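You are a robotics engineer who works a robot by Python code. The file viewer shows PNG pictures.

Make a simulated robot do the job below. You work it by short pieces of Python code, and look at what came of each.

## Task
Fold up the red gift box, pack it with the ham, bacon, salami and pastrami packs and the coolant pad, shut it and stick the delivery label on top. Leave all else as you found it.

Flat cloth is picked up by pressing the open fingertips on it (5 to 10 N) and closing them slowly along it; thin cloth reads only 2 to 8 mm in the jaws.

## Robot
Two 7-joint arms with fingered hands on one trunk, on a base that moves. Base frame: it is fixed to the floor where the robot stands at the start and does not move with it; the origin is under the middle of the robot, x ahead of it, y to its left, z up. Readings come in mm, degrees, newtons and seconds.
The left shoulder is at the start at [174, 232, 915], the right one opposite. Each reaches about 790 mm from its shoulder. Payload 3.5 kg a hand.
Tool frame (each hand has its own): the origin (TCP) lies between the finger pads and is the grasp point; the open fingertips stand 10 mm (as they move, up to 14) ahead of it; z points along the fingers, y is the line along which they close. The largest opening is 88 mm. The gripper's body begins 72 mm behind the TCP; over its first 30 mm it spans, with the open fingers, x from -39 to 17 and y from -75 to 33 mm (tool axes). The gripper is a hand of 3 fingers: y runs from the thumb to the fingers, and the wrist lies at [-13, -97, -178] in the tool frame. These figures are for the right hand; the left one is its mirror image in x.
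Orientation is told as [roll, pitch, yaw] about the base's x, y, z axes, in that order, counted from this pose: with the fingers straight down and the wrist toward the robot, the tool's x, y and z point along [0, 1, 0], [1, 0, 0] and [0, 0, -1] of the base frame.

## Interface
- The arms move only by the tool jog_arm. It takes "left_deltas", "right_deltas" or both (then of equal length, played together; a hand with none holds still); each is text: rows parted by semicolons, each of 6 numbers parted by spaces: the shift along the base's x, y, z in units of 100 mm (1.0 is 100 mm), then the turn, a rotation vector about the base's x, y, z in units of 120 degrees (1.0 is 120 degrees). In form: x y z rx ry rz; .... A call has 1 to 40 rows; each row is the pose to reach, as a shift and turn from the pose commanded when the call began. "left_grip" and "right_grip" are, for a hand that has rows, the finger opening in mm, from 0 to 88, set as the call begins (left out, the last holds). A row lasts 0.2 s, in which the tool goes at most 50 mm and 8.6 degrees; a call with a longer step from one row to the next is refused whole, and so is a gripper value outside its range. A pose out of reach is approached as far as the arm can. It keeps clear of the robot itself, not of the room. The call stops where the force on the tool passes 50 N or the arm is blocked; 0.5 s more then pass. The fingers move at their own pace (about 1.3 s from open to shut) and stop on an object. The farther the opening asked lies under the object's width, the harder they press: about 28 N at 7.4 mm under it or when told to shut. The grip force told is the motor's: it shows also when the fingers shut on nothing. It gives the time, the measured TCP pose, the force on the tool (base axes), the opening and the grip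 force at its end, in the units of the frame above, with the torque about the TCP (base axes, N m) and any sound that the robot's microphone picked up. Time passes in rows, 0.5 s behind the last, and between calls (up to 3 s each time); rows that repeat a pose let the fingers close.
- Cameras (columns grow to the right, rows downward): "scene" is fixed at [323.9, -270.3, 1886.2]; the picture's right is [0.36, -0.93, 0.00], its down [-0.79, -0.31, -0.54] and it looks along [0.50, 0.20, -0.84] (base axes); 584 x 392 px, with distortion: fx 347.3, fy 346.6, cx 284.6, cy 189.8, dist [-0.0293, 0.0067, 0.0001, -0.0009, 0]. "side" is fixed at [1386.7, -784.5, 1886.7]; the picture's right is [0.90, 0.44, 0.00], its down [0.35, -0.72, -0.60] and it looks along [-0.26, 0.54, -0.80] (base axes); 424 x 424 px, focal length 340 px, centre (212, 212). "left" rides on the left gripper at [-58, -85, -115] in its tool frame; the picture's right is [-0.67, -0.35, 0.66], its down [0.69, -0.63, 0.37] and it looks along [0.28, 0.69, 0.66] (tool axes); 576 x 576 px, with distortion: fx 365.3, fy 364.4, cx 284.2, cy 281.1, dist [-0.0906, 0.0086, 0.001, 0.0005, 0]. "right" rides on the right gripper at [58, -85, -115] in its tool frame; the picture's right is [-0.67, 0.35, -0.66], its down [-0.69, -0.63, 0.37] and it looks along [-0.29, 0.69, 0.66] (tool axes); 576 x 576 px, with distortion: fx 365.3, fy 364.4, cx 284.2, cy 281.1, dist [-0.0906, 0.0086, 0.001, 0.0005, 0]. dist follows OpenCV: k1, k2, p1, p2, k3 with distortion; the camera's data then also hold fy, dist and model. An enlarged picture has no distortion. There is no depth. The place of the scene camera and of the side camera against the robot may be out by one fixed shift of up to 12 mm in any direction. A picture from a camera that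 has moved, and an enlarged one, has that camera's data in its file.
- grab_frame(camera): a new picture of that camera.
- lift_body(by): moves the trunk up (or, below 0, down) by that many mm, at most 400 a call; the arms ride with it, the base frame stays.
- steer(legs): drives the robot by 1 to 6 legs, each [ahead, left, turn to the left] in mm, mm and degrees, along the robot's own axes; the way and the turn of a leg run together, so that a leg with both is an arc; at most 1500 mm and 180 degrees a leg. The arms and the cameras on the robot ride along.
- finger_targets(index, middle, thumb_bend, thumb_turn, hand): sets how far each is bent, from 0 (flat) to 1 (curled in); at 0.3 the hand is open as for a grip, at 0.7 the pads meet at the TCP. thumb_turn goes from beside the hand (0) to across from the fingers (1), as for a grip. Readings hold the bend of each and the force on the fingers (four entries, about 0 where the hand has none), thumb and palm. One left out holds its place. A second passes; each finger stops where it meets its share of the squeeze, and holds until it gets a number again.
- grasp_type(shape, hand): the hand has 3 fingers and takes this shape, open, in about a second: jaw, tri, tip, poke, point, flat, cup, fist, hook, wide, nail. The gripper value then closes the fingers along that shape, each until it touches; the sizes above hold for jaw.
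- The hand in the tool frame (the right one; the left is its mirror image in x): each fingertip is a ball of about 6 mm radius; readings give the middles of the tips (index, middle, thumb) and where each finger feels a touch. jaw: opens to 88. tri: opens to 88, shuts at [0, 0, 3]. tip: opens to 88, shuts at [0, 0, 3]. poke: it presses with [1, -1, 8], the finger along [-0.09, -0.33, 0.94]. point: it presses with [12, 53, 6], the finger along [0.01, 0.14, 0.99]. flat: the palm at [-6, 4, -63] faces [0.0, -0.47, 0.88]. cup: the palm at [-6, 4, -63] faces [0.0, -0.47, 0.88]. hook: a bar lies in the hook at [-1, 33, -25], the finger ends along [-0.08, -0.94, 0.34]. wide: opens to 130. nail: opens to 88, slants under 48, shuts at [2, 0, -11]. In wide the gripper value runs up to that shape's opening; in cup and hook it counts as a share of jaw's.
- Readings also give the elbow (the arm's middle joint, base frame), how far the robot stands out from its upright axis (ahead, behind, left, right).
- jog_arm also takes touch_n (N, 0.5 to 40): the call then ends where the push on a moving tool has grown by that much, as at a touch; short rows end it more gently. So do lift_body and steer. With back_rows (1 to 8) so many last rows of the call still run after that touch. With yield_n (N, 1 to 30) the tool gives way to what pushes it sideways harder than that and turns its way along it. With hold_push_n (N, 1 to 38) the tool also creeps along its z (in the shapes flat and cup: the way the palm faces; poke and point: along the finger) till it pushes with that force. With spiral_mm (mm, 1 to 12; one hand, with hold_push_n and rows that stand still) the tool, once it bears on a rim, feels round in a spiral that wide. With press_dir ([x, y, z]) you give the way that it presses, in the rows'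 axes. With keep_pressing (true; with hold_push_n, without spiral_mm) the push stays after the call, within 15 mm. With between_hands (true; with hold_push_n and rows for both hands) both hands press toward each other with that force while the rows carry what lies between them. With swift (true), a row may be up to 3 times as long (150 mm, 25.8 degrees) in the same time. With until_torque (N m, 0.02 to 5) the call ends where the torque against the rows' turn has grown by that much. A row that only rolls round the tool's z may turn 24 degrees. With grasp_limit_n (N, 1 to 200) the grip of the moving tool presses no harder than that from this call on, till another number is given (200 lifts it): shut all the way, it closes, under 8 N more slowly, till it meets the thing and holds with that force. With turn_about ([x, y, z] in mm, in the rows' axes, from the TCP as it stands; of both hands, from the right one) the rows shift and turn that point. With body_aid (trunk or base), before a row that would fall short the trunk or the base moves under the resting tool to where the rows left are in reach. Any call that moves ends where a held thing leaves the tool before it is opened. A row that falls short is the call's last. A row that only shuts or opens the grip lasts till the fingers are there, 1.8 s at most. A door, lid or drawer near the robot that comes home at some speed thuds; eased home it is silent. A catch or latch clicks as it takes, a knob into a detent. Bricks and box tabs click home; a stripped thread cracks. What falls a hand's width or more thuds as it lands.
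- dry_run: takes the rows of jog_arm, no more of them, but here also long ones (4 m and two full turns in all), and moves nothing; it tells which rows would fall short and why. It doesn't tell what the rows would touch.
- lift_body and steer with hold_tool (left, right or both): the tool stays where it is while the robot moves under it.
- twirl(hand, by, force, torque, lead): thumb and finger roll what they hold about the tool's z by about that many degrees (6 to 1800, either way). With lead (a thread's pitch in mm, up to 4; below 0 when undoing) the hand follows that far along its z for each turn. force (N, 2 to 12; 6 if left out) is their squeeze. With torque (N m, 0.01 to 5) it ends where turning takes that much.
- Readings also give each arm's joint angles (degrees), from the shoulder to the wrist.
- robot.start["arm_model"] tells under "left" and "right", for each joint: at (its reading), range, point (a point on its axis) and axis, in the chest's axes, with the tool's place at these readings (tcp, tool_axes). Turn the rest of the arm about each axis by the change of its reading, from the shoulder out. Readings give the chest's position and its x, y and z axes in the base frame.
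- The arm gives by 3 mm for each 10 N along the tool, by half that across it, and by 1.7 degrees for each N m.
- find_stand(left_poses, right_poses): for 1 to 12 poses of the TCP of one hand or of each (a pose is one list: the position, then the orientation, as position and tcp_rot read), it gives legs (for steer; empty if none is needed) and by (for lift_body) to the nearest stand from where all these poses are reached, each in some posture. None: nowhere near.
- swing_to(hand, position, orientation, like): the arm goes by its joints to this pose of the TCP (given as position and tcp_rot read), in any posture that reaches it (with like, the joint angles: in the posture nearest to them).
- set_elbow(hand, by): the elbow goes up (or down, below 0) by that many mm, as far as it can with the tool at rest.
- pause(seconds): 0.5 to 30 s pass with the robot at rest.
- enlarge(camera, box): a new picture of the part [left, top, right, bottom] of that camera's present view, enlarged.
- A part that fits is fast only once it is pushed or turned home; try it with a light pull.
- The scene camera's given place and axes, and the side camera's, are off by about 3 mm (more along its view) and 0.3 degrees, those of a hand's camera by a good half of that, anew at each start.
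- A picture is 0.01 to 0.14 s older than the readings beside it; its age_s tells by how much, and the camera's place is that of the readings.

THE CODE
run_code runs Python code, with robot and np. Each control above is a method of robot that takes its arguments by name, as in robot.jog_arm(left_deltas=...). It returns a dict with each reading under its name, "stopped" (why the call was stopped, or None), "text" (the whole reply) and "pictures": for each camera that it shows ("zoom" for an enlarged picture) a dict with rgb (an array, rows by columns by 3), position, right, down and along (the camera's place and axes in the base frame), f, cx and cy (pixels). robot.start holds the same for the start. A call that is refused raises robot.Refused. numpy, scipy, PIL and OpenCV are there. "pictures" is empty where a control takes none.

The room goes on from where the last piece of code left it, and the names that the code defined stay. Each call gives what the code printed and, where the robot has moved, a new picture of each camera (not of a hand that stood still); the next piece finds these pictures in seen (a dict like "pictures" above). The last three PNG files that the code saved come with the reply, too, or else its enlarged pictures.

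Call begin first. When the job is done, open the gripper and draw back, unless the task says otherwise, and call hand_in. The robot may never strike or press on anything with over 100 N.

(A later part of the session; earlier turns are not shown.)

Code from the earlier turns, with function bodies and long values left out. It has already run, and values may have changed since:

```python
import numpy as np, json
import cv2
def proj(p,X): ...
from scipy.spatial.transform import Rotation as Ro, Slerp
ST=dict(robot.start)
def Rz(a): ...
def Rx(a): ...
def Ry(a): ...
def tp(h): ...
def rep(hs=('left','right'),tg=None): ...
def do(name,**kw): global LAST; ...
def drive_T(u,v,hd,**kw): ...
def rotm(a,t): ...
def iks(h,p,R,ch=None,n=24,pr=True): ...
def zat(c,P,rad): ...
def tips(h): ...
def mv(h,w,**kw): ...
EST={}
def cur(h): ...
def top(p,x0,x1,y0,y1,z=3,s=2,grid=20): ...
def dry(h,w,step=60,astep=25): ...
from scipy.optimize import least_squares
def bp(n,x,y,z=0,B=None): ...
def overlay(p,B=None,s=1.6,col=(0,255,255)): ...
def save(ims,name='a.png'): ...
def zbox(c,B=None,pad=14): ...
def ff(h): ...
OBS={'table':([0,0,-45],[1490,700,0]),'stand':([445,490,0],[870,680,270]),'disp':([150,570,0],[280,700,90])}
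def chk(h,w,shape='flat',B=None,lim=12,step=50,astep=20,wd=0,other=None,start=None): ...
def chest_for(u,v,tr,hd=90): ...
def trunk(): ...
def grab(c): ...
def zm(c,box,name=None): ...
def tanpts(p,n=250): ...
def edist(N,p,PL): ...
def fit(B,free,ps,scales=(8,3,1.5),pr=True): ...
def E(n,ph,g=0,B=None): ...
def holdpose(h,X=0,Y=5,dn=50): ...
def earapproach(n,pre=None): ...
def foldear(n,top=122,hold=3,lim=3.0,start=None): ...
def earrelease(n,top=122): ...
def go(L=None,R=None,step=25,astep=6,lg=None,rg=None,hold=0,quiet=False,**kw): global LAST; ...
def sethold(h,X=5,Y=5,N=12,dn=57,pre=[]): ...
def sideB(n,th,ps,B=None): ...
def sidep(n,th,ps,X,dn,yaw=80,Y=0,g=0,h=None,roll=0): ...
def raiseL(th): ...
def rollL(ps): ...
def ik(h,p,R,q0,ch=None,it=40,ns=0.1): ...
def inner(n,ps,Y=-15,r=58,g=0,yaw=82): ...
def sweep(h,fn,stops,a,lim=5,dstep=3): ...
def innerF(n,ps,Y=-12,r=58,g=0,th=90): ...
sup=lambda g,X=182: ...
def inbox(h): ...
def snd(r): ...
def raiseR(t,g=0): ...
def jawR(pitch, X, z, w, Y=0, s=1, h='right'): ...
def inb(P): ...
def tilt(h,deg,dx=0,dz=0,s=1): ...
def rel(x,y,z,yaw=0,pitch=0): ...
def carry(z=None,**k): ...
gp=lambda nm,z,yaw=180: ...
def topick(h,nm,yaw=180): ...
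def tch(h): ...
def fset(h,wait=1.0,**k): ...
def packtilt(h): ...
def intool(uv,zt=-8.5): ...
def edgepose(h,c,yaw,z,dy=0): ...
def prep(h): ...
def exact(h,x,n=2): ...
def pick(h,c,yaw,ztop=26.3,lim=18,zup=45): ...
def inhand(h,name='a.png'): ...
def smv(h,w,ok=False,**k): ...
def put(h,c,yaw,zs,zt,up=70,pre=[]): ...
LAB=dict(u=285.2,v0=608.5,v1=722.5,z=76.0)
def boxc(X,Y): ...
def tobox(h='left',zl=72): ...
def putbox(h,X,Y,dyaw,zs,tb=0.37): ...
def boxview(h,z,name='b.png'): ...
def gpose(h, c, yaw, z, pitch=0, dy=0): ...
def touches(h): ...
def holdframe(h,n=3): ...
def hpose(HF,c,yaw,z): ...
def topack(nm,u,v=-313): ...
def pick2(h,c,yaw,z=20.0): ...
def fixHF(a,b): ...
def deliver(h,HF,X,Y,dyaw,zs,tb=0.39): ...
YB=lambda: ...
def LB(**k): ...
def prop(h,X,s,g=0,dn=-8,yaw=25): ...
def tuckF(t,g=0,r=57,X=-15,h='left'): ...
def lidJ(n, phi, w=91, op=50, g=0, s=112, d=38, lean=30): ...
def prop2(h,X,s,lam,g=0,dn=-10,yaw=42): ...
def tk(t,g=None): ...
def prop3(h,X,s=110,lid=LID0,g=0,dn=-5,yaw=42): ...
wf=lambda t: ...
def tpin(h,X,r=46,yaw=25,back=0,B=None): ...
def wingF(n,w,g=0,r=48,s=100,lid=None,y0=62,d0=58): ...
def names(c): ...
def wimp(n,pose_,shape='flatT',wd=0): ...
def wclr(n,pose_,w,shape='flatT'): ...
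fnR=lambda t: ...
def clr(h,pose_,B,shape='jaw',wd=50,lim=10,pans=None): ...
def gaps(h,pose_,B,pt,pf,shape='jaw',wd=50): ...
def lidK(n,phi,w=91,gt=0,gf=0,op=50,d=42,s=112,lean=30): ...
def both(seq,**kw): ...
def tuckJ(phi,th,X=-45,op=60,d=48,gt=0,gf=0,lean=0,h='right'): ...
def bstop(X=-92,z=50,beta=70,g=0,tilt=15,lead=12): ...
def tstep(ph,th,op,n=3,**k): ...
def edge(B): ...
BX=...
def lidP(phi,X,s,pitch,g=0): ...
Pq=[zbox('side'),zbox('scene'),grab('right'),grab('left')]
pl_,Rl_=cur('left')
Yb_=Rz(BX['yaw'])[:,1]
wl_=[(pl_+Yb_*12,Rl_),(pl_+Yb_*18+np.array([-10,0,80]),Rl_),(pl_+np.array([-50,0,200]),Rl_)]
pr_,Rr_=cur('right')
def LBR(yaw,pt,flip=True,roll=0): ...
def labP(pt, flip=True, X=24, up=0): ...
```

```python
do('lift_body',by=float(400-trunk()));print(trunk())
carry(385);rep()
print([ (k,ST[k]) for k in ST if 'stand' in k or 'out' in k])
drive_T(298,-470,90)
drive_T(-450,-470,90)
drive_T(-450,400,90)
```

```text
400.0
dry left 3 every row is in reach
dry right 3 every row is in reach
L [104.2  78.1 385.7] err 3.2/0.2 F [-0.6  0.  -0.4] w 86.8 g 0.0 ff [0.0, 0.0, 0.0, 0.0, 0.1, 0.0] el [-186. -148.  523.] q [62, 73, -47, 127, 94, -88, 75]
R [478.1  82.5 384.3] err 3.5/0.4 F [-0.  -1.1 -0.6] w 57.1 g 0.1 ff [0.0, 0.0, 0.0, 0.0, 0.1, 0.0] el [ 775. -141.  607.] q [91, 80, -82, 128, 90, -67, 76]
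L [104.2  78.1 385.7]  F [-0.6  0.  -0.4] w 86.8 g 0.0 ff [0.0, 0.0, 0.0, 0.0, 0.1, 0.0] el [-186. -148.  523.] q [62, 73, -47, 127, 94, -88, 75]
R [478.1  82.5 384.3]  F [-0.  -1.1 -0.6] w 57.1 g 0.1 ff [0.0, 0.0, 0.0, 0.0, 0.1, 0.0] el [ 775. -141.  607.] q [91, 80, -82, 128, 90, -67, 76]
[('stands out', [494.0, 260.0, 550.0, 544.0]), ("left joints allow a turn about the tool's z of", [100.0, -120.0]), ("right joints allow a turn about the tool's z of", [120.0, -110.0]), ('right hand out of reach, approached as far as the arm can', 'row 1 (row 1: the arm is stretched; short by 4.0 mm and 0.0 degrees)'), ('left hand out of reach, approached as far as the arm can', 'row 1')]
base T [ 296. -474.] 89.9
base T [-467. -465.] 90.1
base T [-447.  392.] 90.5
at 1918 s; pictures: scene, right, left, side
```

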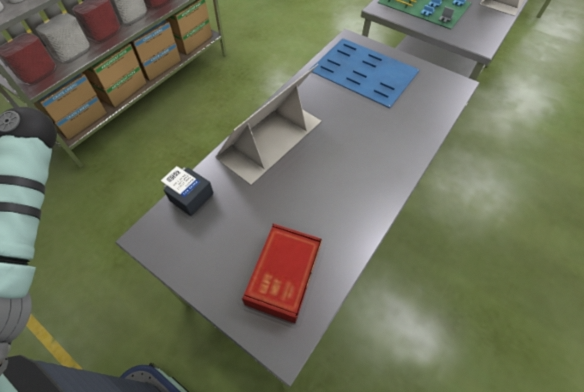

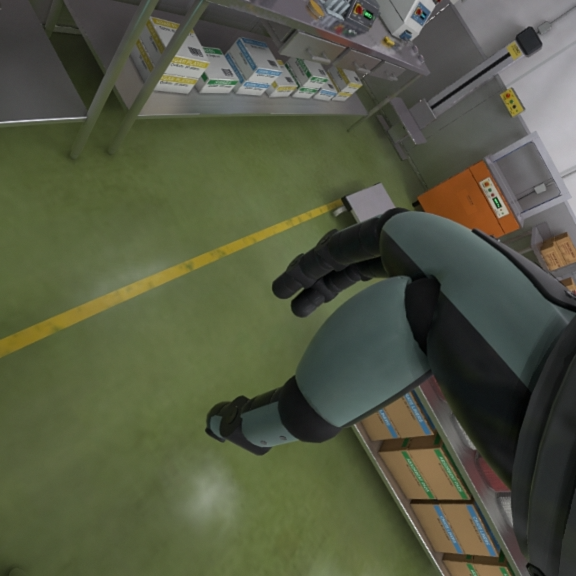

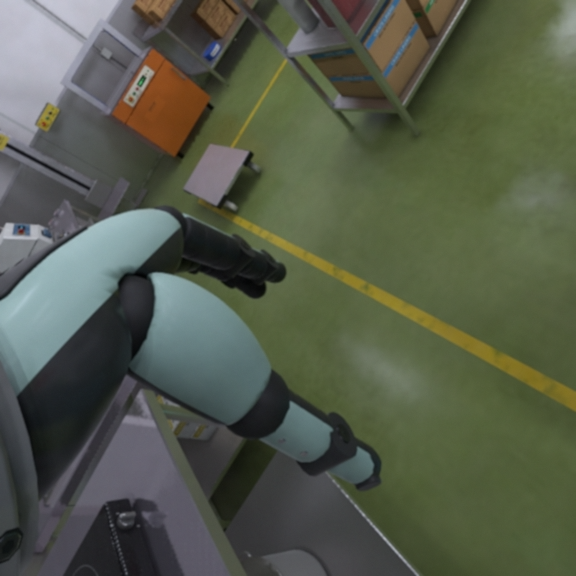

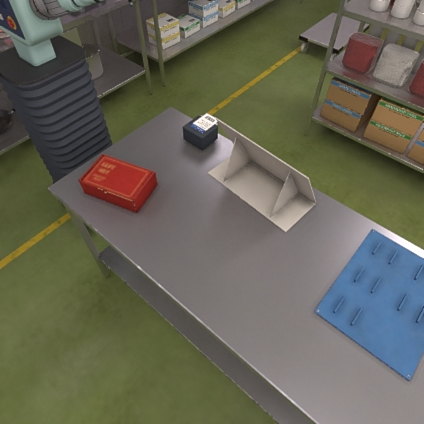

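```python
drive_T(-450,1220,90)
drive_T(260,1230,270)
drive_T(400,1385,270)
rep()
```

```text
base T [-438. 1208.] 88.6
base T [ 266. 1229.] -90.8
base T [ 401. 1383.] -90.3
L [588.5 954.6 386.6]  F [0.2 0.5 0.1] w 86.8 g 0.0 ff [0.0, 0.0, 0.0, 0.0, 0.1, 0.1] el [ 886. 1179.  520.] q [62, 73, -47, 127, 94, -88, 75]
R [215.6 955.4 384.9]  F [ 0.2  0.8 -0.3] w 57.1 g 0.1 ff [0.0, 0.0, 0.1, 0.1, 0.0, 0.0] el [ -78. 1187.  605.] q [91, 80, -82, 128, 90, -67, 76]
at 1936 s; pictures: scene, right, left, side
```

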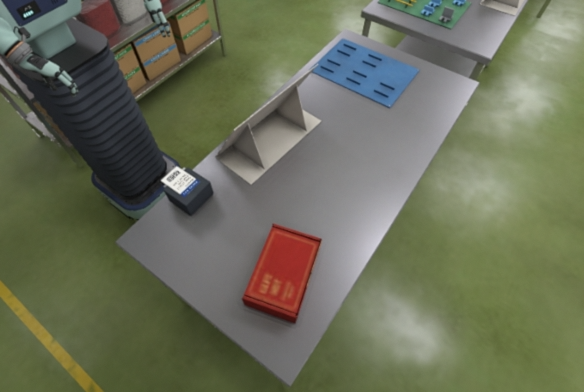

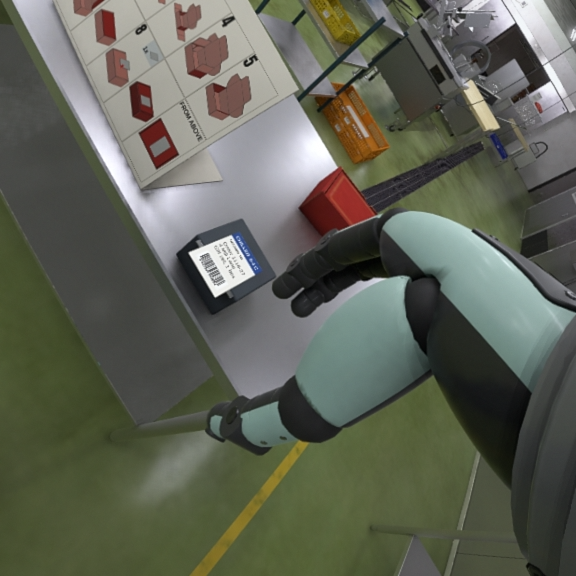

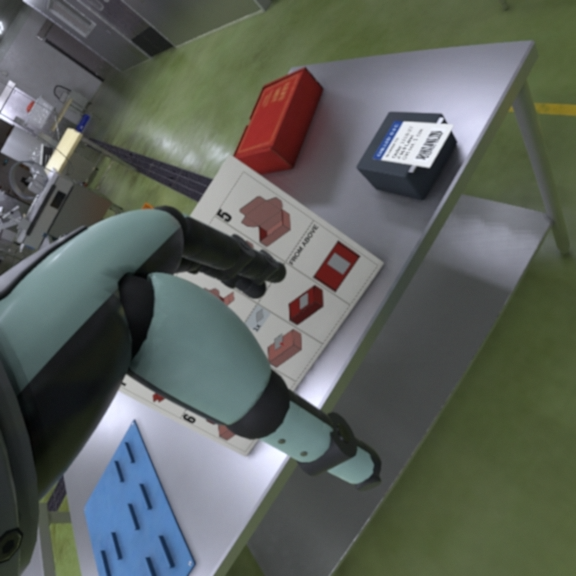

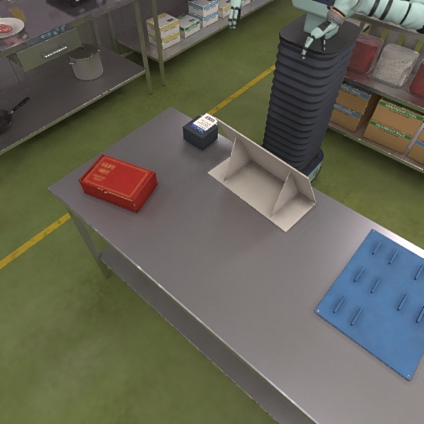

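```python
a_=zm('right',[110,70,230,190]);b_=zm('left',[270,215,390,335])
save([np.rot90(a_['rgb'],0),b_['rgb']],'a.png')
```

```text
at 1936 s; pictures: a.png
```

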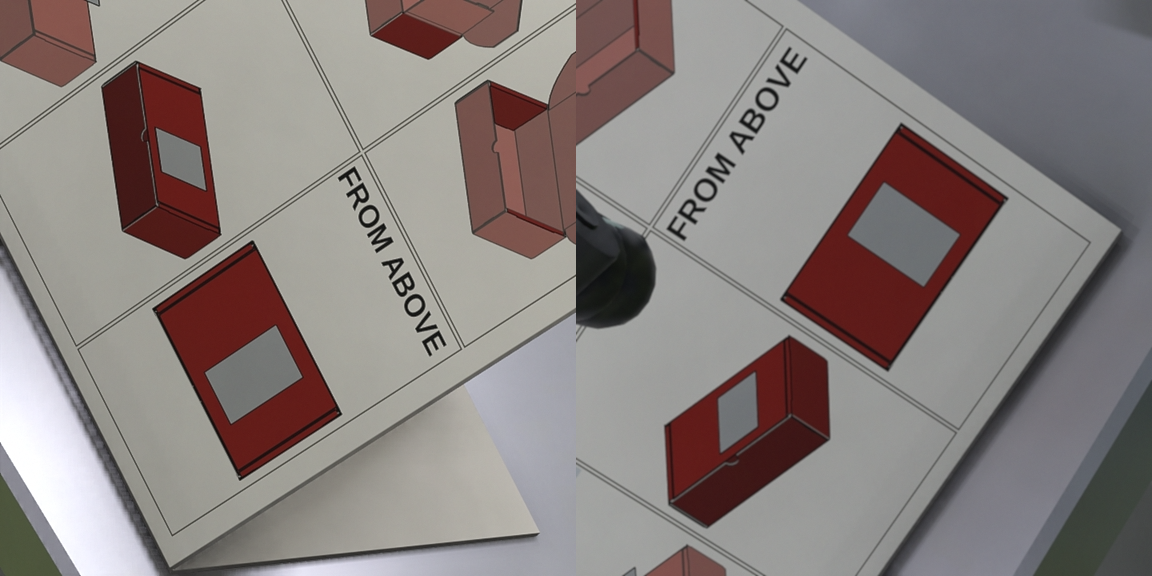

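```python
dst_=np.float32([[-124,80.5],[124,80.5],[124,-80.5],[-124,-80.5]])
for src_,lb_ in (([[254,241],[341,414],[240,479],[153,309]],[[276,324],[302,377],[231,424],[205,372]]),([[781,299],[902,123],[1008,199],[888,371]],[[848,234],[884,182],[961,235],[924,287]])):
    H_=cv2.getPerspectiveTransform(np.float32(src_),dst_);q_=cv2.perspectiveTransform(np.float32([lb_]),H_)[0];print(q_.round(0).tolist(),q_.mean(0).round(1))
do('lift_body',by=float(240-trunk()));rep()
pk=(np.array([285,715,76.]),LBR(180,0))
pre=(np.array([270,830,170.]),LBR(180,15))
iks('right',*pre)
for ro in (90,-90):
    w_=[(np.array([250,880,230.]),LBR(180,30,False)),(np.array([250,860,200.]),LBR(180,20,False,roll=ro)),pre,(np.array([285,790,76.]),LBR(180,0)),pk]
    print(ro);chk('right',w_,'jaw',wd=30);dry('right',w_)
```

```text
[[-20.0, 57.0], [56.0, 56.0], [57.0, -57.0], [-19.0, -57.0]] [18.7 -0.2]
[[-17.0, 58.0], [57.0, 58.0], [58.0, -58.0], [-17.0, -57.0]] [20.   0.2]
L [588.1 956.7 229.3]  F [-0.1 -0.5  0.1] w 86.8 g 0.0 ff [0.1, 0.0, 0.0, 0.0, 0.0, 0.0] el [ 895. 1164.  387.] q [72, 82, -50, 135, 96, -84, 80]
R [215.  958.1 228.4]  F [ 0.7 -0.2 -0.3] w 57.1 g 0.1 ff [0.1, 0.0, 0.0, 0.1, 0.1, 0.1] el [ -93. 1164.  410.] q [83, 83, -63, 136, 93, -78, 81]
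   right [61, 42, -48, 114, 74, -115, -74] marg 30 elbow [  24. 1078.  237.] wrist [283. 977. 310.]
   right [109, 52, -108, 115, 73, -70, -59] marg 29 elbow [  46. 1056.  452.] wrist [283. 977. 310.]
   right [39, -6, -6, 113, 38, -135, -118] marg 17 elbow [ 218. 1161.   99.] wrist [283. 977. 310.]
   right [39, -6, -6, 113, 118, 135, -38] marg 16 elbow [ 218. 1161.   99.] wrist [283. 977. 310.]
   right [96, 54, -92, 115, -152, 82, 70] marg 11 elbow [  21. 1056.  399.] wrist [283. 977. 310.]
90
chk right n 19 ik 7 marg 0 q6 -129..-69 middle-disp 6@18; index-disp 7@18
dry right 15 right hand would fall short: row 8, 9, 10, 11 (row 8: the arm would meet the robot's body; short by 2.0 mm and 4.0 degrees; another posture of the arm reaches the last pose; with body_aid the robot looks for a place from which the rows are in reach)
-90
chk right n 19 ik 0 marg 0 q6 -100..-30 middle-disp 6@18; index-disp 7@18
dry right 15 every row is in reach
at 1938 s; pictures: scene, right, left, side
```

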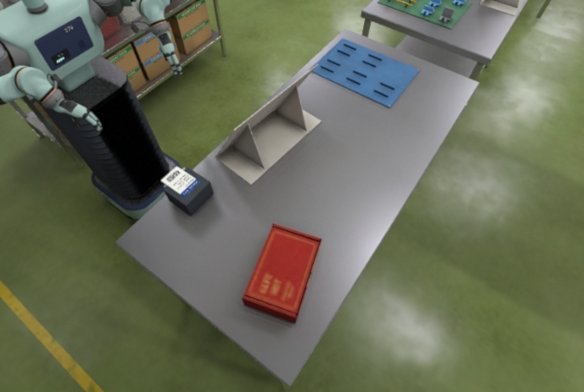

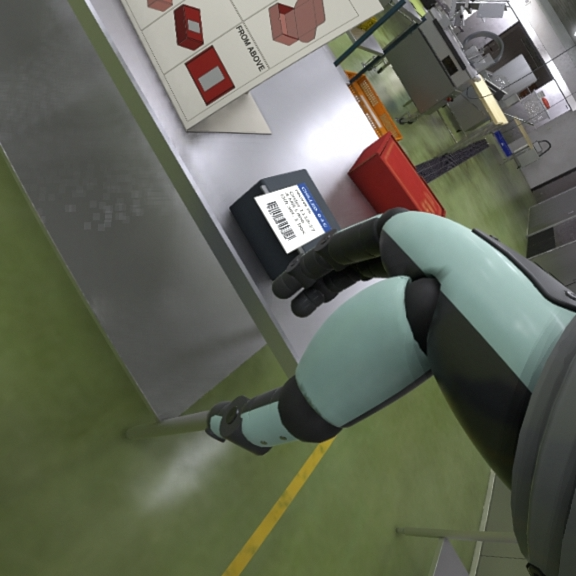

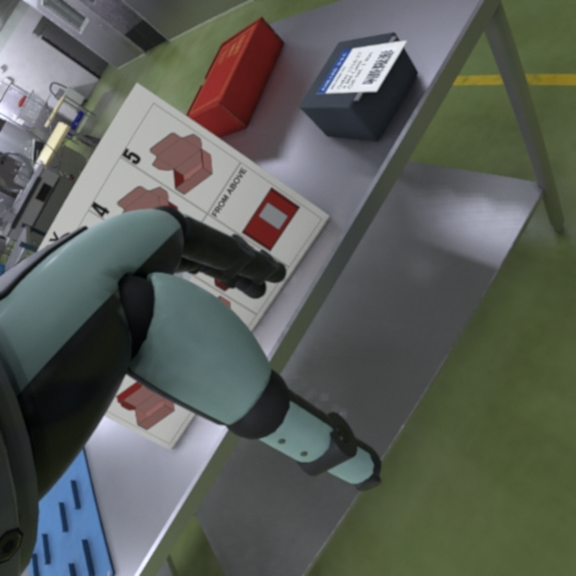

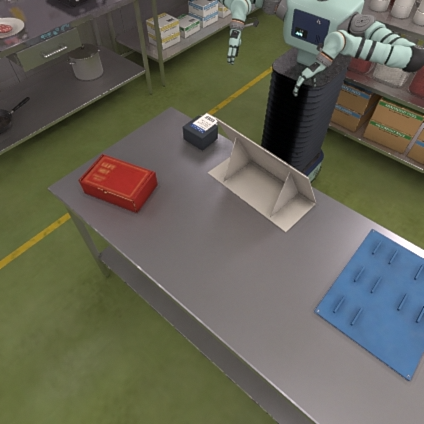

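```python
w_=[(np.array([250,880,230.]),LBR(180,30,False)),(np.array([250,860,200.]),LBR(180,20,False,roll=-90)),pre,(np.array([285,790,76.]),LBR(180,0))]
r=smv('right',w_[:3],rg=30,step=30,astep=8)
assert dry('right',[w_[3],pk])
r=smv('right',w_[3:],hold=3)
pr1=grab('right');pl1=grab('left')
save([top(pr1,230,340,590,740,z=76,s=4,grid=10),top(pl1,230,340,590,740,z=76,s=4,grid=10)],'a.png')
print(ST['right_fingertips'],tips('right').round(1))
```

```text
R [271.  828.7 169.5] err 1.7/0.3 F [-0.1  0.5  0.2] w 28.2 g 0.1 ff [0.0, 0.0, 0.0, 0.0, 0.0, 0.1] el [ 135. 1073.  541.] q [133, 38, -138, 115, 66, -44, -46]
dry right 4 every row is in reach
R [285.3 785.9  73.3] err 4.9/0.3 F [-0.3 -0.7  0.2] w 28.2 g 0.1 ff [0.0, 0.0, 0.1, 0.0, 0.1, 0.1] el [ 119. 1022.  394.] q [103, 34, -125, 101, 42, -68, -29]
[[4.6, 20.3, 4.6], [-9.0, 20.2, 3.5], [0.1, -22.2, 3.6]] [[280.8 781.3  53. ]
 [294.4 782.4  53.1]
 [285.1 782.4  95.5]]
at 1947 s; pictures: scene, right, side, a.png
```

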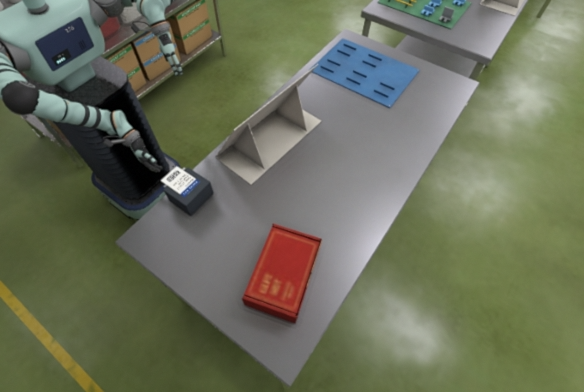

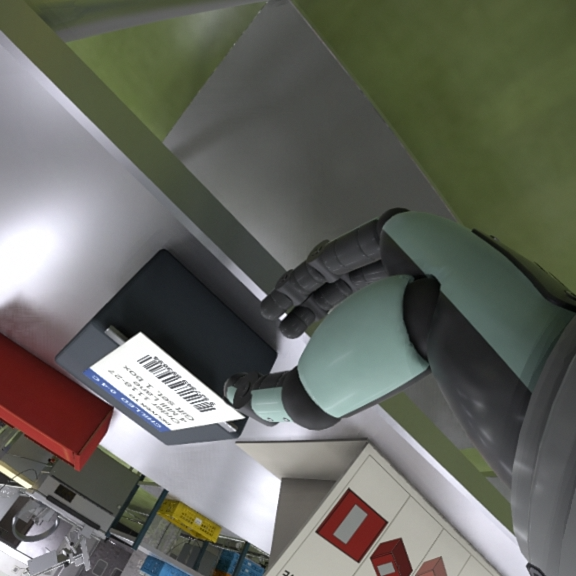

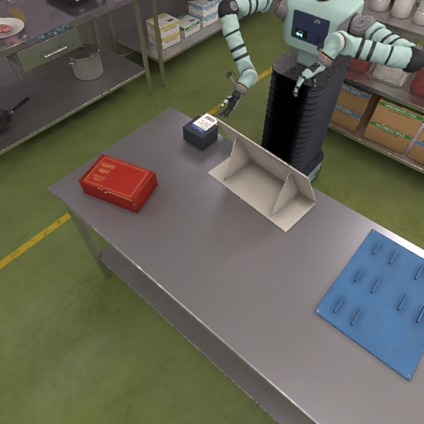

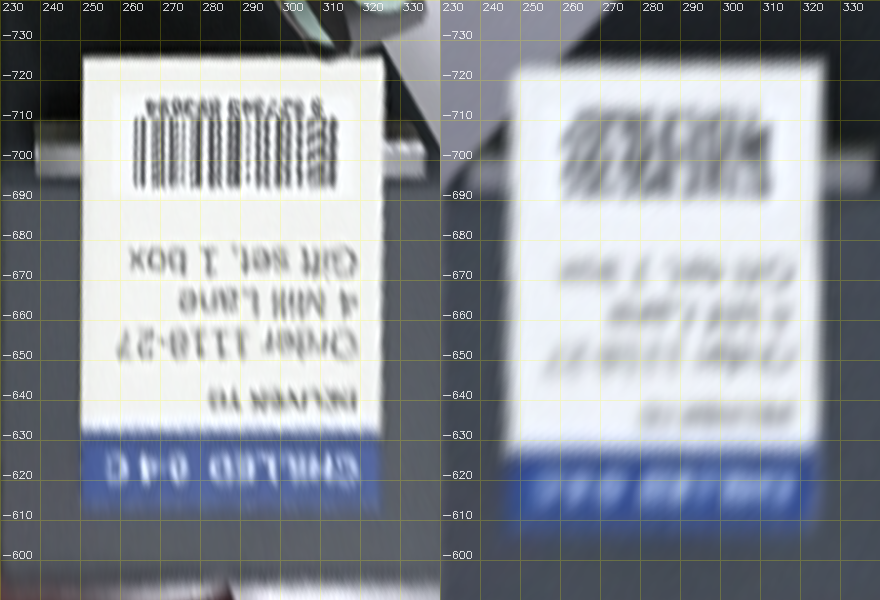

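```python
do('pause',seconds=0.5);V=[grab('right')]
r=smv('right',[(np.array([300,745,150.]),LBR(180,10))],hold=2);do('pause',seconds=0.6);V.append(grab('right'))
r=smv('right',[(np.array([286,765,120.]),LBR(180,0)),(np.array([286,752,76.]),LBR(180,0))],step=15,hold=2);do('pause',seconds=0.6);V.append(grab('right'))
def labfit(p_,z=76):
    im=top(p_,230,340,640,745,z=z,s=4,grid=0).astype(float).min(2);o=[]
    rows_=im[int((745-686)*4):int((745-680)*4)].mean(0);th=(rows_.max()+np.median(rows_[:40]))/2;i=np.where(rows_>th)[0]
    col=im[:int((745-715)*4),int((262-230)*4):int((290-230)*4)].mean(1);th=(col.max()+col.min())/2;j=np.where(col>th)[0]
    return 230+i[0]/4,230+(i[-1]+1)/4,745-j[0]/4
for z_ in (74,76,78): print(z_,[np.round(labfit(p_,z_),1).tolist() for p_ in V])
save([top(p_,230,340,590,740,z=76,s=3.4,grid=10) for p_ in V],'a.png')
```

```text
R [299.9 745.4 150.5] err 0.7/0.3 F [0.2 1.  0.3] w 28.2 g 0.2 ff [0.0, 0.1, 0.0, 0.1, 0.1, 0.0] el [ 135. 1033.  468.] q [117, 35, -126, 94, 68, -49, -58]
R [286.  753.7  75.3] err 1.9/0.5 F [-0.2  0.  -0.1] w 28.2 g 0.0 ff [0.0, 0.0, 0.0, 0.0, 0.0, 0.0] el [ 128. 1020.  389.] q [103, 32, -125, 93, 43, -61, -35]
74 [[251.2, 328.2, 721.8], [251.5, 328.2, 723.5], [251.0, 328.8, 720.0]]
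76 [[250.5, 326.0, 725.8], [251.5, 327.2, 724.8], [250.5, 326.5, 723.5]]
78 [[250.0, 323.5, 730.0], [251.2, 326.2, 726.0], [249.8, 324.2, 726.8]]
at 1952 s; pictures: scene, right, side, a.png
```

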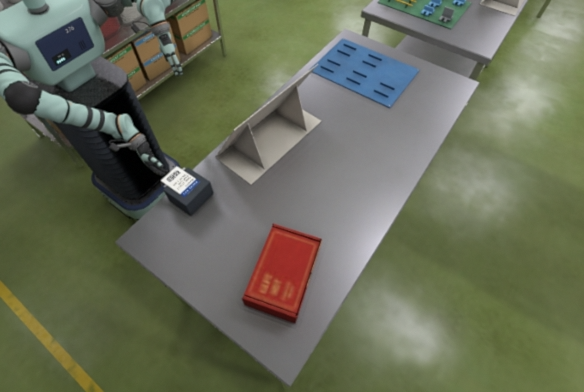

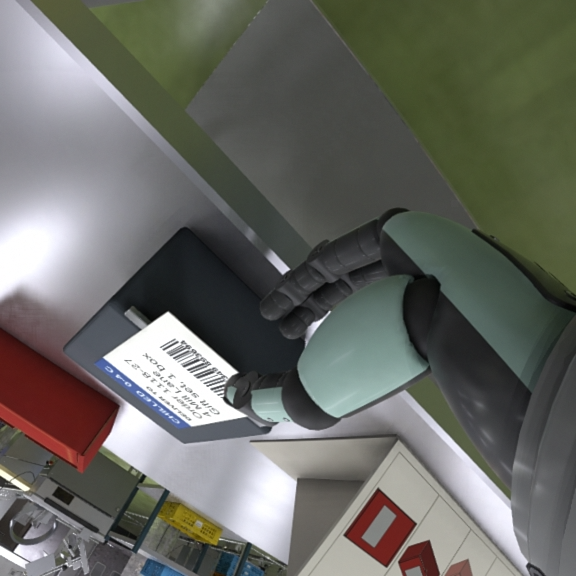

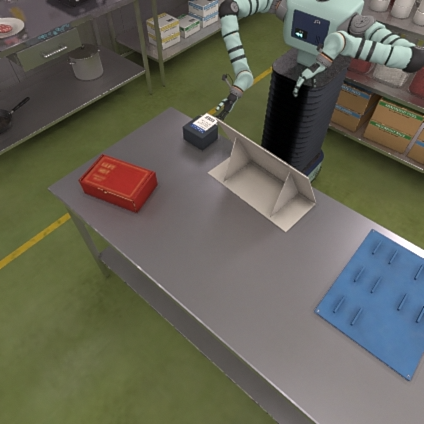

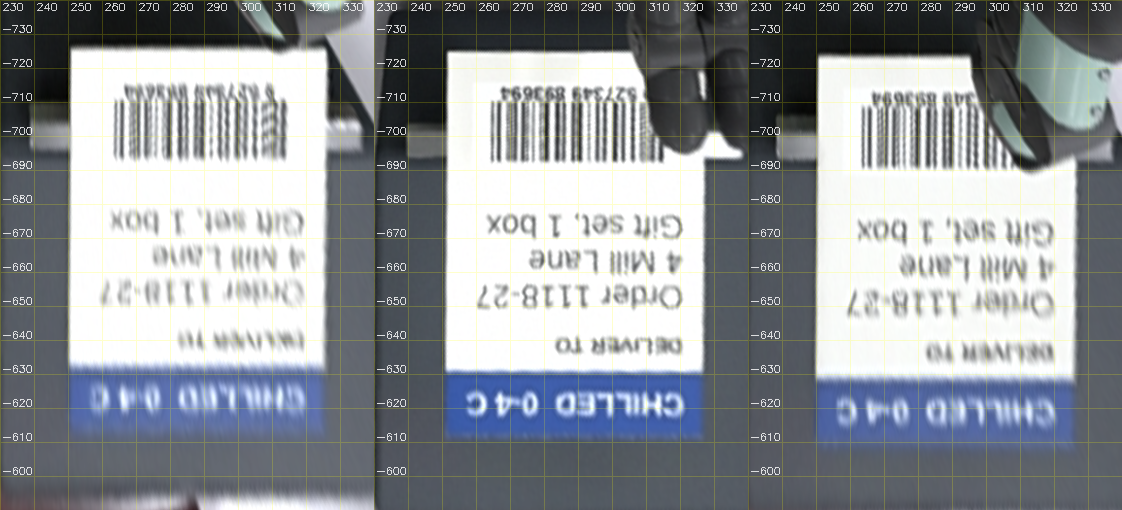

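```python
RL=LBR(180,0)
r=smv('right',[(np.array([288,745,76.]),RL)],rg=20,hold=3)
r=smv('right',[(np.array([288,718,76.]),RL)],step=5,hold=2,touch_n=3,ok=True)
do('pause',seconds=0.5);rep(['right']);print(tips('right').round(1),tch('right'))
a_=zat('right',np.array([288,712,76.]),55);b_=zat('left',np.array([288,712,76.]),60)
save([a_['rgb'],b_['rgb']],'a.png')
```

```text
R [288.1 745.5  76.2] err 0.5/0.1 F [-0.1 -0.3 -0.4] w 18.0 g 0.0 ff [0.1, 0.1, 0.0, 0.1, 0.0, 0.0] el [ 133. 1016.  390.] q [103, 32, -125, 91, 43, -59, -36]
R [288.2 718.7  74.5] err 1.7/0.1 F [ 0.7 -0.6 -0.2] w 18.3 g 0.1 ff [0.0, 0.0, 0.1, 0.0, 0.0, 0.0] el [ 142. 1019.  378.] q [102, 30, -125, 84, 43, -54, -41]
R [288.2 718.5  74.5]  F [ 0.7  0.2 -0.4] w 18.3 g 0.0 ff [0.0, 0.1, 0.0, 0.0, 0.0, 0.1] el [ 142. 1019.  378.] q [102, 30, -125, 84, 43, -54, -41]
[[282.9 715.9  58.2]
 [296.2 714.3  58.6]
 [287.7 715.7  91.4]] []
at 1955 s; pictures: scene, right, side, a.png
```

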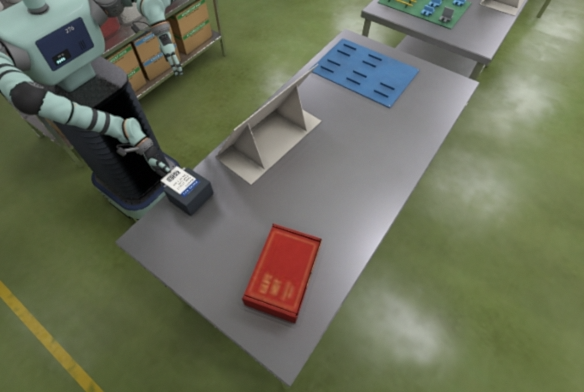

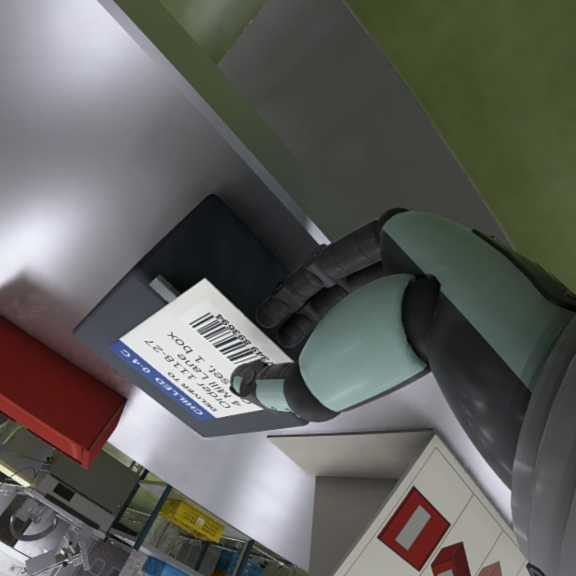

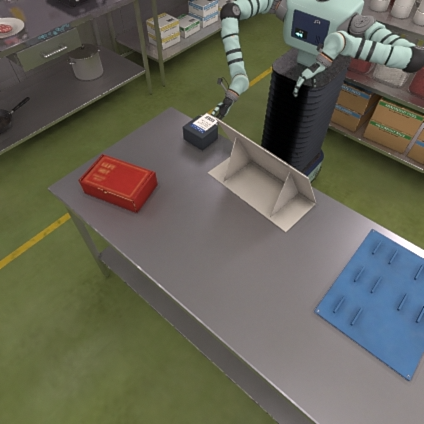

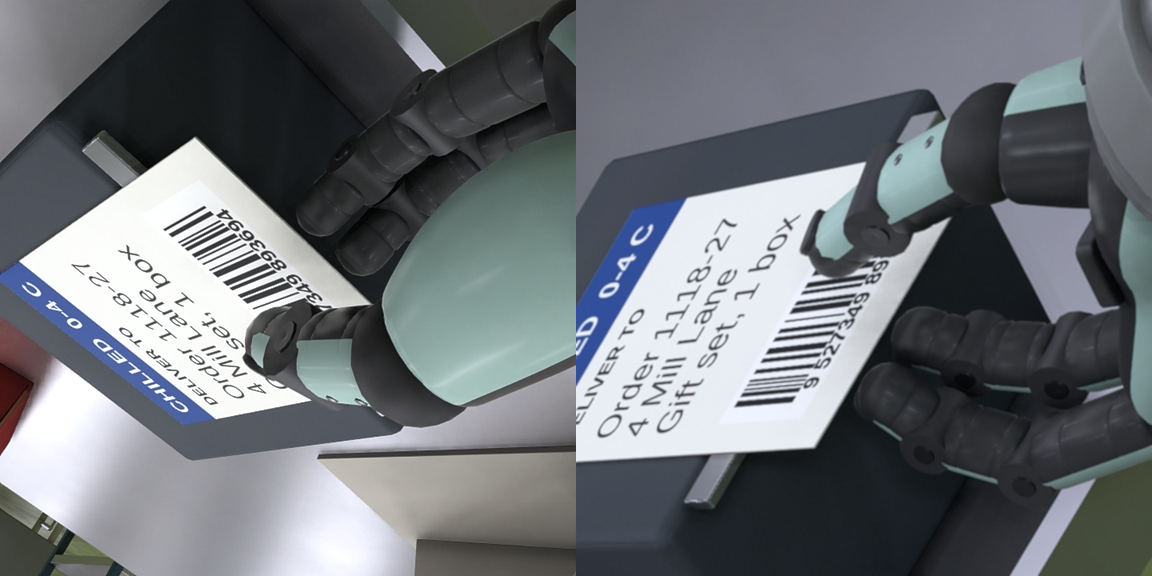

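```python
EST.pop('right',None)
r=smv('right',[(np.array([288.2,716.5,75.5]),RL)],step=2,hold=2,touch_n=3,ok=True)
r=mv('right',[cur('right')],hold=8,rg=0,grasp_limit_n=10)
do('pause',seconds=1);rep(['right']);print(tips('right').round(1),tch('right'),snd(r))
a_=zat('right',np.array([288,690,76.]),85);b_=zat('left',np.array([288,690,76.]),80)
save([a_['rgb'],b_['rgb']],'a.png')
```

```text
R [287.6 716.5  76.7] err 1.3/0.2 F [0.8 1.8 0.1] w 18.3 g 0.1 ff [0.0, 0.0, 0.1, 0.0, 0.0, 0.1] el [ 136. 1014.  382.] q [102, 30, -125, 84, 43, -53, -41]
R [287.6 716.6  76.7] err 0.9/0.1 F [ 0.7 -0.6  0. ] w 0.0 g 10.2 ff [5.7, 3.8, 0.0, 0.0, 9.5, 0.0] el [ 136. 1014.  382.] q [102, 30, -125, 84, 43, -53, -41]
R [287.6 716.6  76.7]  F [ 0.  -0.5  0.5] w 0.0 g 10.0 ff [5.7, 3.7, 0.1, 0.1, 9.5, 0.0] el [ 136. 1014.  382.] q [102, 30, -125, 84, 43, -53, -41]
[[282.8 712.5  72.4]
 [295.7 713.9  72.8]
 [287.1 714.6  80.6]] ['right_touch: [[5.1, 1.7, 3.7], [-9.1, -0.6, 2.5], [-0.1, -0.2, 2.7]]'] []
at 1960 s; pictures: scene, right, side, a.png
```

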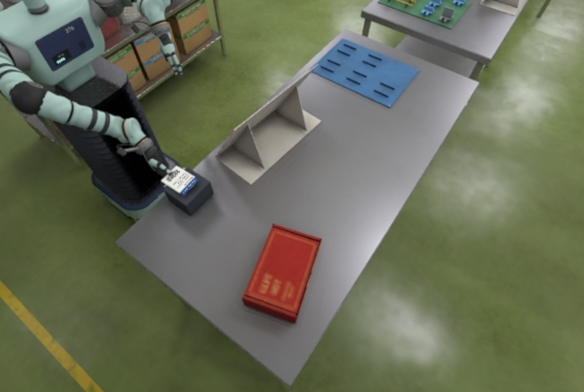

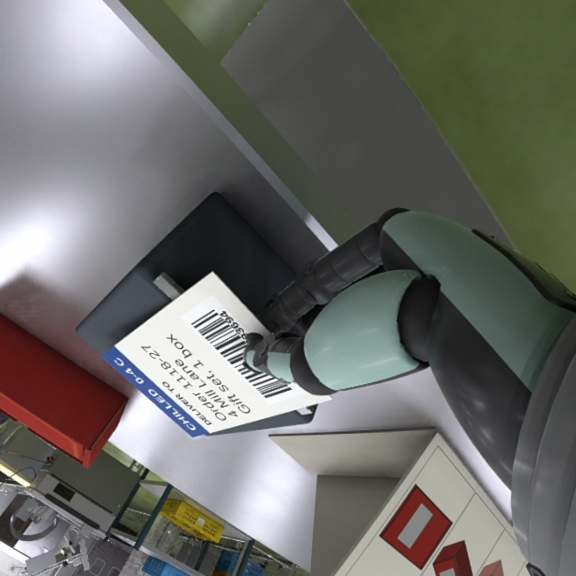

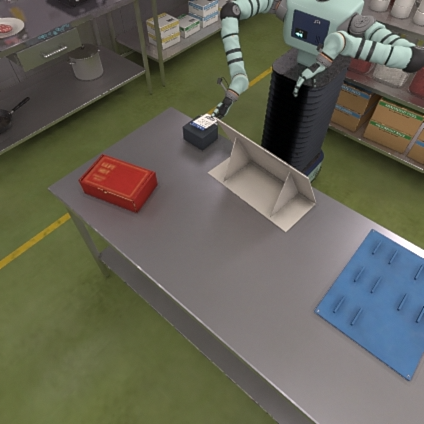

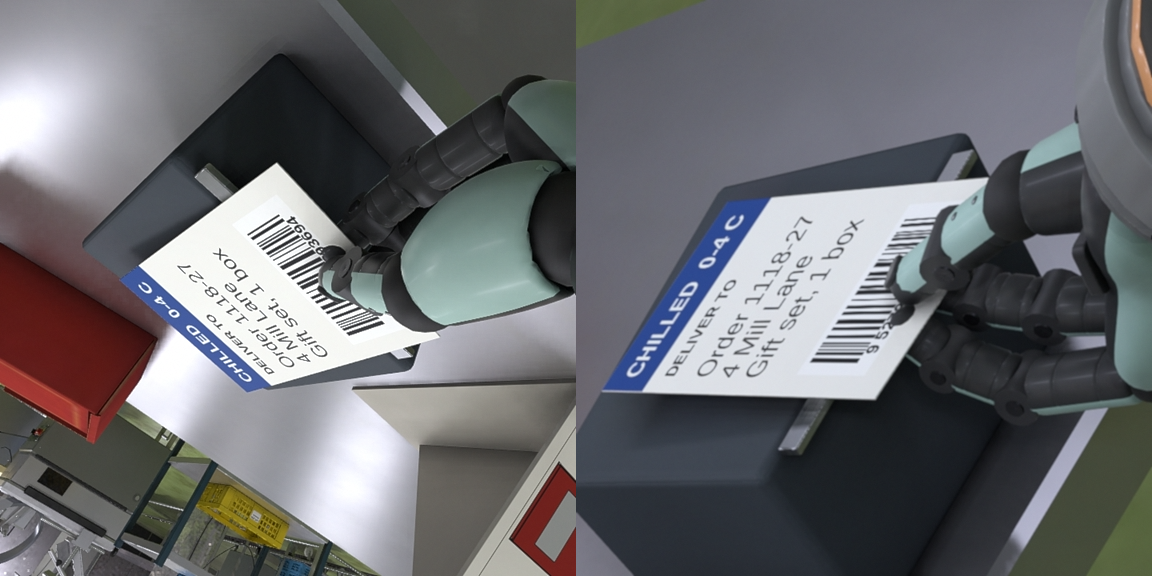

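```python
pr_,Rr_=cur('right')
r=mv('right',[(pr_+np.array([0,3,12]),Rr_)],step=3,hold=1);print(snd(r))
r=mv('right',[(pr_+np.array([0,20,60]),Rr_)],step=8,hold=2);print(snd(r))
do('pause',seconds=0.6);rep(['right']);print(ST['right_fingertips'],tch('right'))
pc_=tp('right')[0]+np.array([0,-45,0])
LA=zat('right',pc_,85);LBp=zat('left',pc_,85);LC=zat('scene',pc_,100);LD=zat('side',pc_,100)
save([LA['rgb'],LBp['rgb']],'a.png');save([LC['rgb'],LD['rgb']],'b.png')
```

```text
R [287.2 720.3  89. ] err 1.3/0.2 F [-0.5 -0.6  0.6] w 0.0 g 10.3 ff [5.7, 3.8, 0.0, 0.1, 9.4, 0.1] el [ 134. 1018.  395.] q [104, 31, -125, 86, 45, -54, -42]
[]
R [287.2 737.3 137.6] err 1.7/0.1 F [-0.6 -0.7  0.1] w 0.0 g 9.4 ff [5.7, 3.8, 0.0, 0.0, 9.4, 0.1] el [ 121. 1026.  433.] q [111, 36, -124, 95, 49, -57, -42]
[]
R [287.3 737.2 137.7]  F [-0.4  0.3  0.1] w 0.0 g 10.1 ff [5.6, 3.8, 0.0, 0.0, 9.5, 0.1] el [ 121. 1026.  433.] q [111, 36, -124, 95, 49, -57, -42]
[[4.8, 4.3, 4.1], [-8.1, 3.9, 2.8], [0.5, -3.9, 2.0]] ['right_touch: [[4.8, 0.5, 2.9], [-8.8, 0.4, 2.8], [-1.0, 0.1, 2.8]]']
at 1964 s; pictures: scene, right, side, a.png, b.png
```

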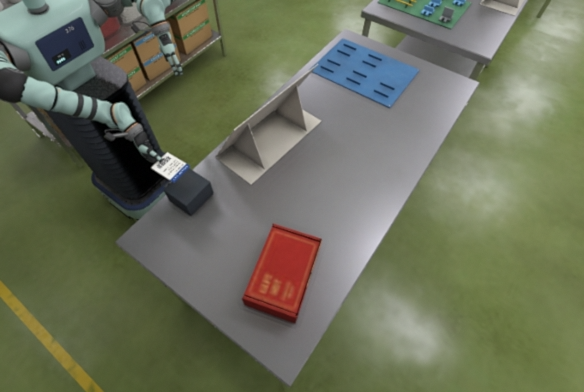

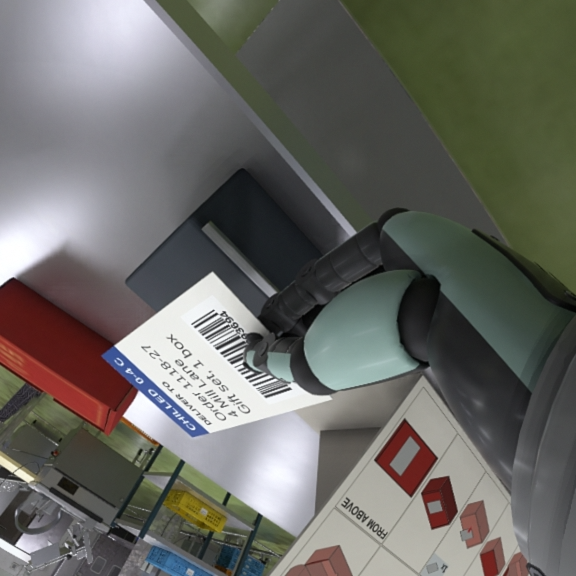

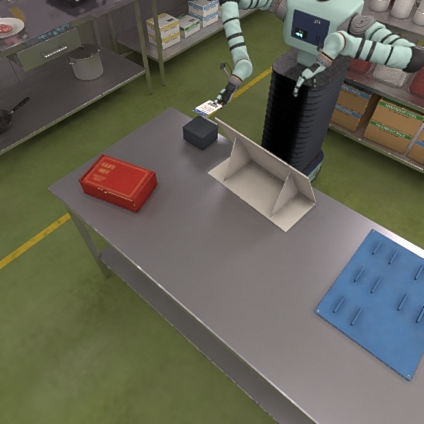

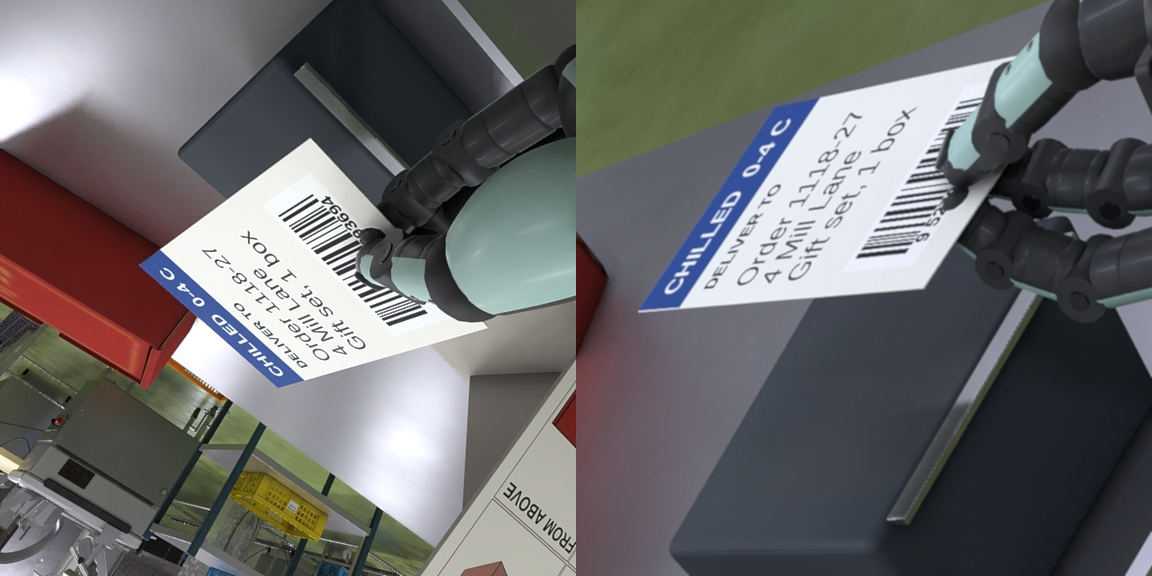

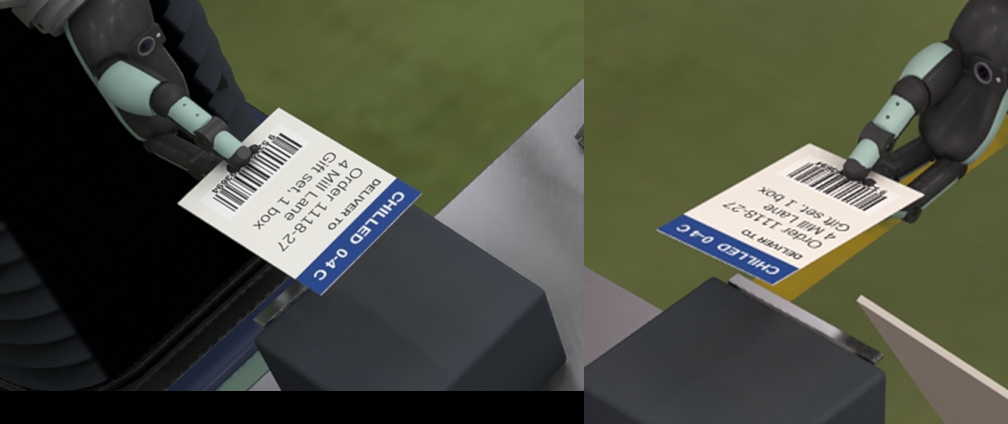

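```python
# label frame: x to the reader's right, y to the top (far end), z up from the printed face
CN={'nR':(37.5,-57,0),'fR':(37.5,57,0),'fL':(-37.5,57,0),'nL':(-37.5,-57,0)}
def labpose(obs,c0,R_0):
    def f_(x):
        Rq=Ro.from_rotvec(x[3:]).as_matrix()@R_0;o=[]
        for p_,d_,wt in obs:
            for k,uv in d_.items():
                P=c0+x[:3]+Rq@np.array(CN[k]);o+=list((proj(p_,P)[0]-uv)*np.linalg.norm(P-p_['position'])/p_['f']*wt)
        return np.array(o)
    s_=least_squares(f_,np.zeros(6));print('res',np.abs(s_.fun).max().round(1));return c0+s_.x[:3],Ro.from_rotvec(s_.x[3:]).as_matrix()@R_0
oA={'nR':(311,139),'fR':(139,266),'fL':(278,388),'nL':(487,327)}
obs=[(LA,oA,1),(LBp,{'fR':(242,97),'fL':(62,312),'nL':(346,288)},0.4),(LC,{'nR':(177,202),'nL':(278,107),'fL':(423,195),'fR':(320,295)},0.3),(LD,{'nR':(225,143),'nL':(340,195),'fL':(199,285),'fR':(72,231)},0.3)]
pt_,Rt_=tp('right')
for ob in (obs,obs[:1]):
    c_,Rq=labpose(ob,pc_,Rz(180));print(c_.round(1),Ro.from_matrix(Rz(180).T@Rq).as_euler('xyz',degrees=True).round(1),((c_-pt_)@Rt_).round(1),(Rt_.T@Rq).round(3).tolist())
c_,Rq=labpose(obs,pc_,Rz(180));LT=((c_-pt_)@Rt_,Rt_.T@Rq)
def labW():
    p_,R_=tp('right');return p_+R_@LT[0],R_@LT[1]
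def handfor(c,Rq): 
    R_=Rq@LT[1].T;return c-R_@LT[0],R_
def labpl(pt,up=0,X=19.5,roll=0):
    Rq=Rz(YB())@Rx(-pt)@Ry(roll);far=bp('base',X,57,77+up);return handfor(far-Rq[:,1]*57,Rq)
for pt in (8,11,14,17,20):
    po=labpl(pt);print(pt,po[0].round(),clr('right',po,BX,wd=0,lim=20),'|open',clr('right',po,BX,wd=12,lim=20))
```

```text
res 7.0
[287.4 688.8 143.7] [ 5.3  3.8 -0.5] [ 0.  -5.9 48.5] [[0.998, 0.017, 0.068], [0.069, -0.089, -0.994], [-0.011, 0.996, -0.09]]
res 0.3
[288.3 687.7 143.9] [5.4 3.8 0. ] [-0.9 -6.1 49.5] [[0.998, 0.008, 0.068], [0.068, -0.092, -0.993], [-0.001, 0.996, -0.092]]
res 7.0
8 [275. 159.  92.] index-front -8.2 middle-front -8.1 middle-lid -6.7 middle-tuck -6.0 index-lid -3.6 index-tuck -3.3 thumb-lid 13.7 |open middle-lid -8.7 middle-front -8.7 index-front -7.7 index-lid -7.0 middle-tuck -7.0 index-tuck -6.6 thumb-lid 19.4
11 [275. 159.  97.] middle-front -4.3 index-front -0.9 middle-lid -0.8 middle-tuck -0.8 index-lid 2.8 index-tuck 2.8 thumb-lid 18.9 |open middle-front -7.2 index-front -3.5 middle-lid -3.2 middle-tuck -2.8 index-lid -0.1 index-tuck 0.1
14 [275. 161. 103.] middle-front 2.8 middle-lid 6.0 middle-tuck 6.0 index-front 6.3 index-lid 9.6 index-tuck 9.6 |open middle-front 0.1 index-front 3.7 middle-lid 3.7 middle-tuck 3.9 index-lid 6.8 index-tuck 7.0
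17 [274. 162. 108.] middle-front 10.0 middle-lid 13.0 middle-tuck 13.0 index-front 13.6 index-lid 16.6 index-tuck 16.6 |open middle-front 7.3 middle-lid 10.0 middle-tuck 10.7 index-front 11.0 index-lid 12.2 index-tuck 14.0
20 [274. 163. 113.] middle-front 17.2 middle-lid 20.0 middle-tuck 20.0 |open middle-front 14.6 middle-lid 15.4 index-lid 17.5 middle-tuck 17.7 index-front 18.2
at 1964 s; pictures: none, as the robot has not moved
```

```python
c_,Rq=labpose(obs[:1],pc_,Rz(180));LT=((c_-pt_)@Rt_,Rt_.T@Rq)
pr_,Rr_=cur('right')
r=smv('right',[(np.array([287,830,170.]),Rr_)],step=25)
do('lift_body',by=float(400-trunk()));rep();print(ST['stands out'])
def held():
    return ff('right'),tch('right')
drive_T(-450,1280,270);print(held())
drive_T(-450,400,270);print(held())
```

```text
res 0.3
R [286.4 829.2 170.8] err 1.3/0.1 F [-0.2  0.4  0.1] w 0.0 g 10.1 ff [5.7, 3.8, 0.1, 0.1, 9.5, 0.0] el [ 103. 1043.  478.] q [117, 42, -124, 119, 53, -74, -28]
L [588.3 954.5 385.8]  F [-0.  -0.3 -0.1] w 86.8 g 0.0 ff [0.0, 0.0, 0.1, 0.0, 0.1, 0.1] el [ 889. 1185.  550.] q [70, 77, -57, 128, 92, -80, 75]
R [287.6 828.4 328.6]  F [ 0.7 -0.2 -0.4] w 0.0 g 9.8 ff [5.8, 3.8, 0.0, 0.1, 9.6, 0.0] el [  72. 1070.  591.] q [99, 43, -111, 110, 53, -75, -43]
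[568.0, 259.0, 549.0, 396.0]
base T [-467. 1278.] -90.4
([5.4, 3.8, 0.0, 0.0, 9.1, 0.1], ['right_touch: [[5.2, 0.2, 3.5], [-9.0, 0.5, 2.2], [0.4, 0.0, 3.2]]'])
base T [-449.  403.] -90.7
([6.0, 3.9, 0.0, 0.0, 9.7, 0.0], ['right_touch: [[5.3, 2.1, 3.7], [-9.1, 0.2, 3.8], [0.2, 0.1, 2.3]]'])
at 1978 s; pictures: scene, right, left, side
```

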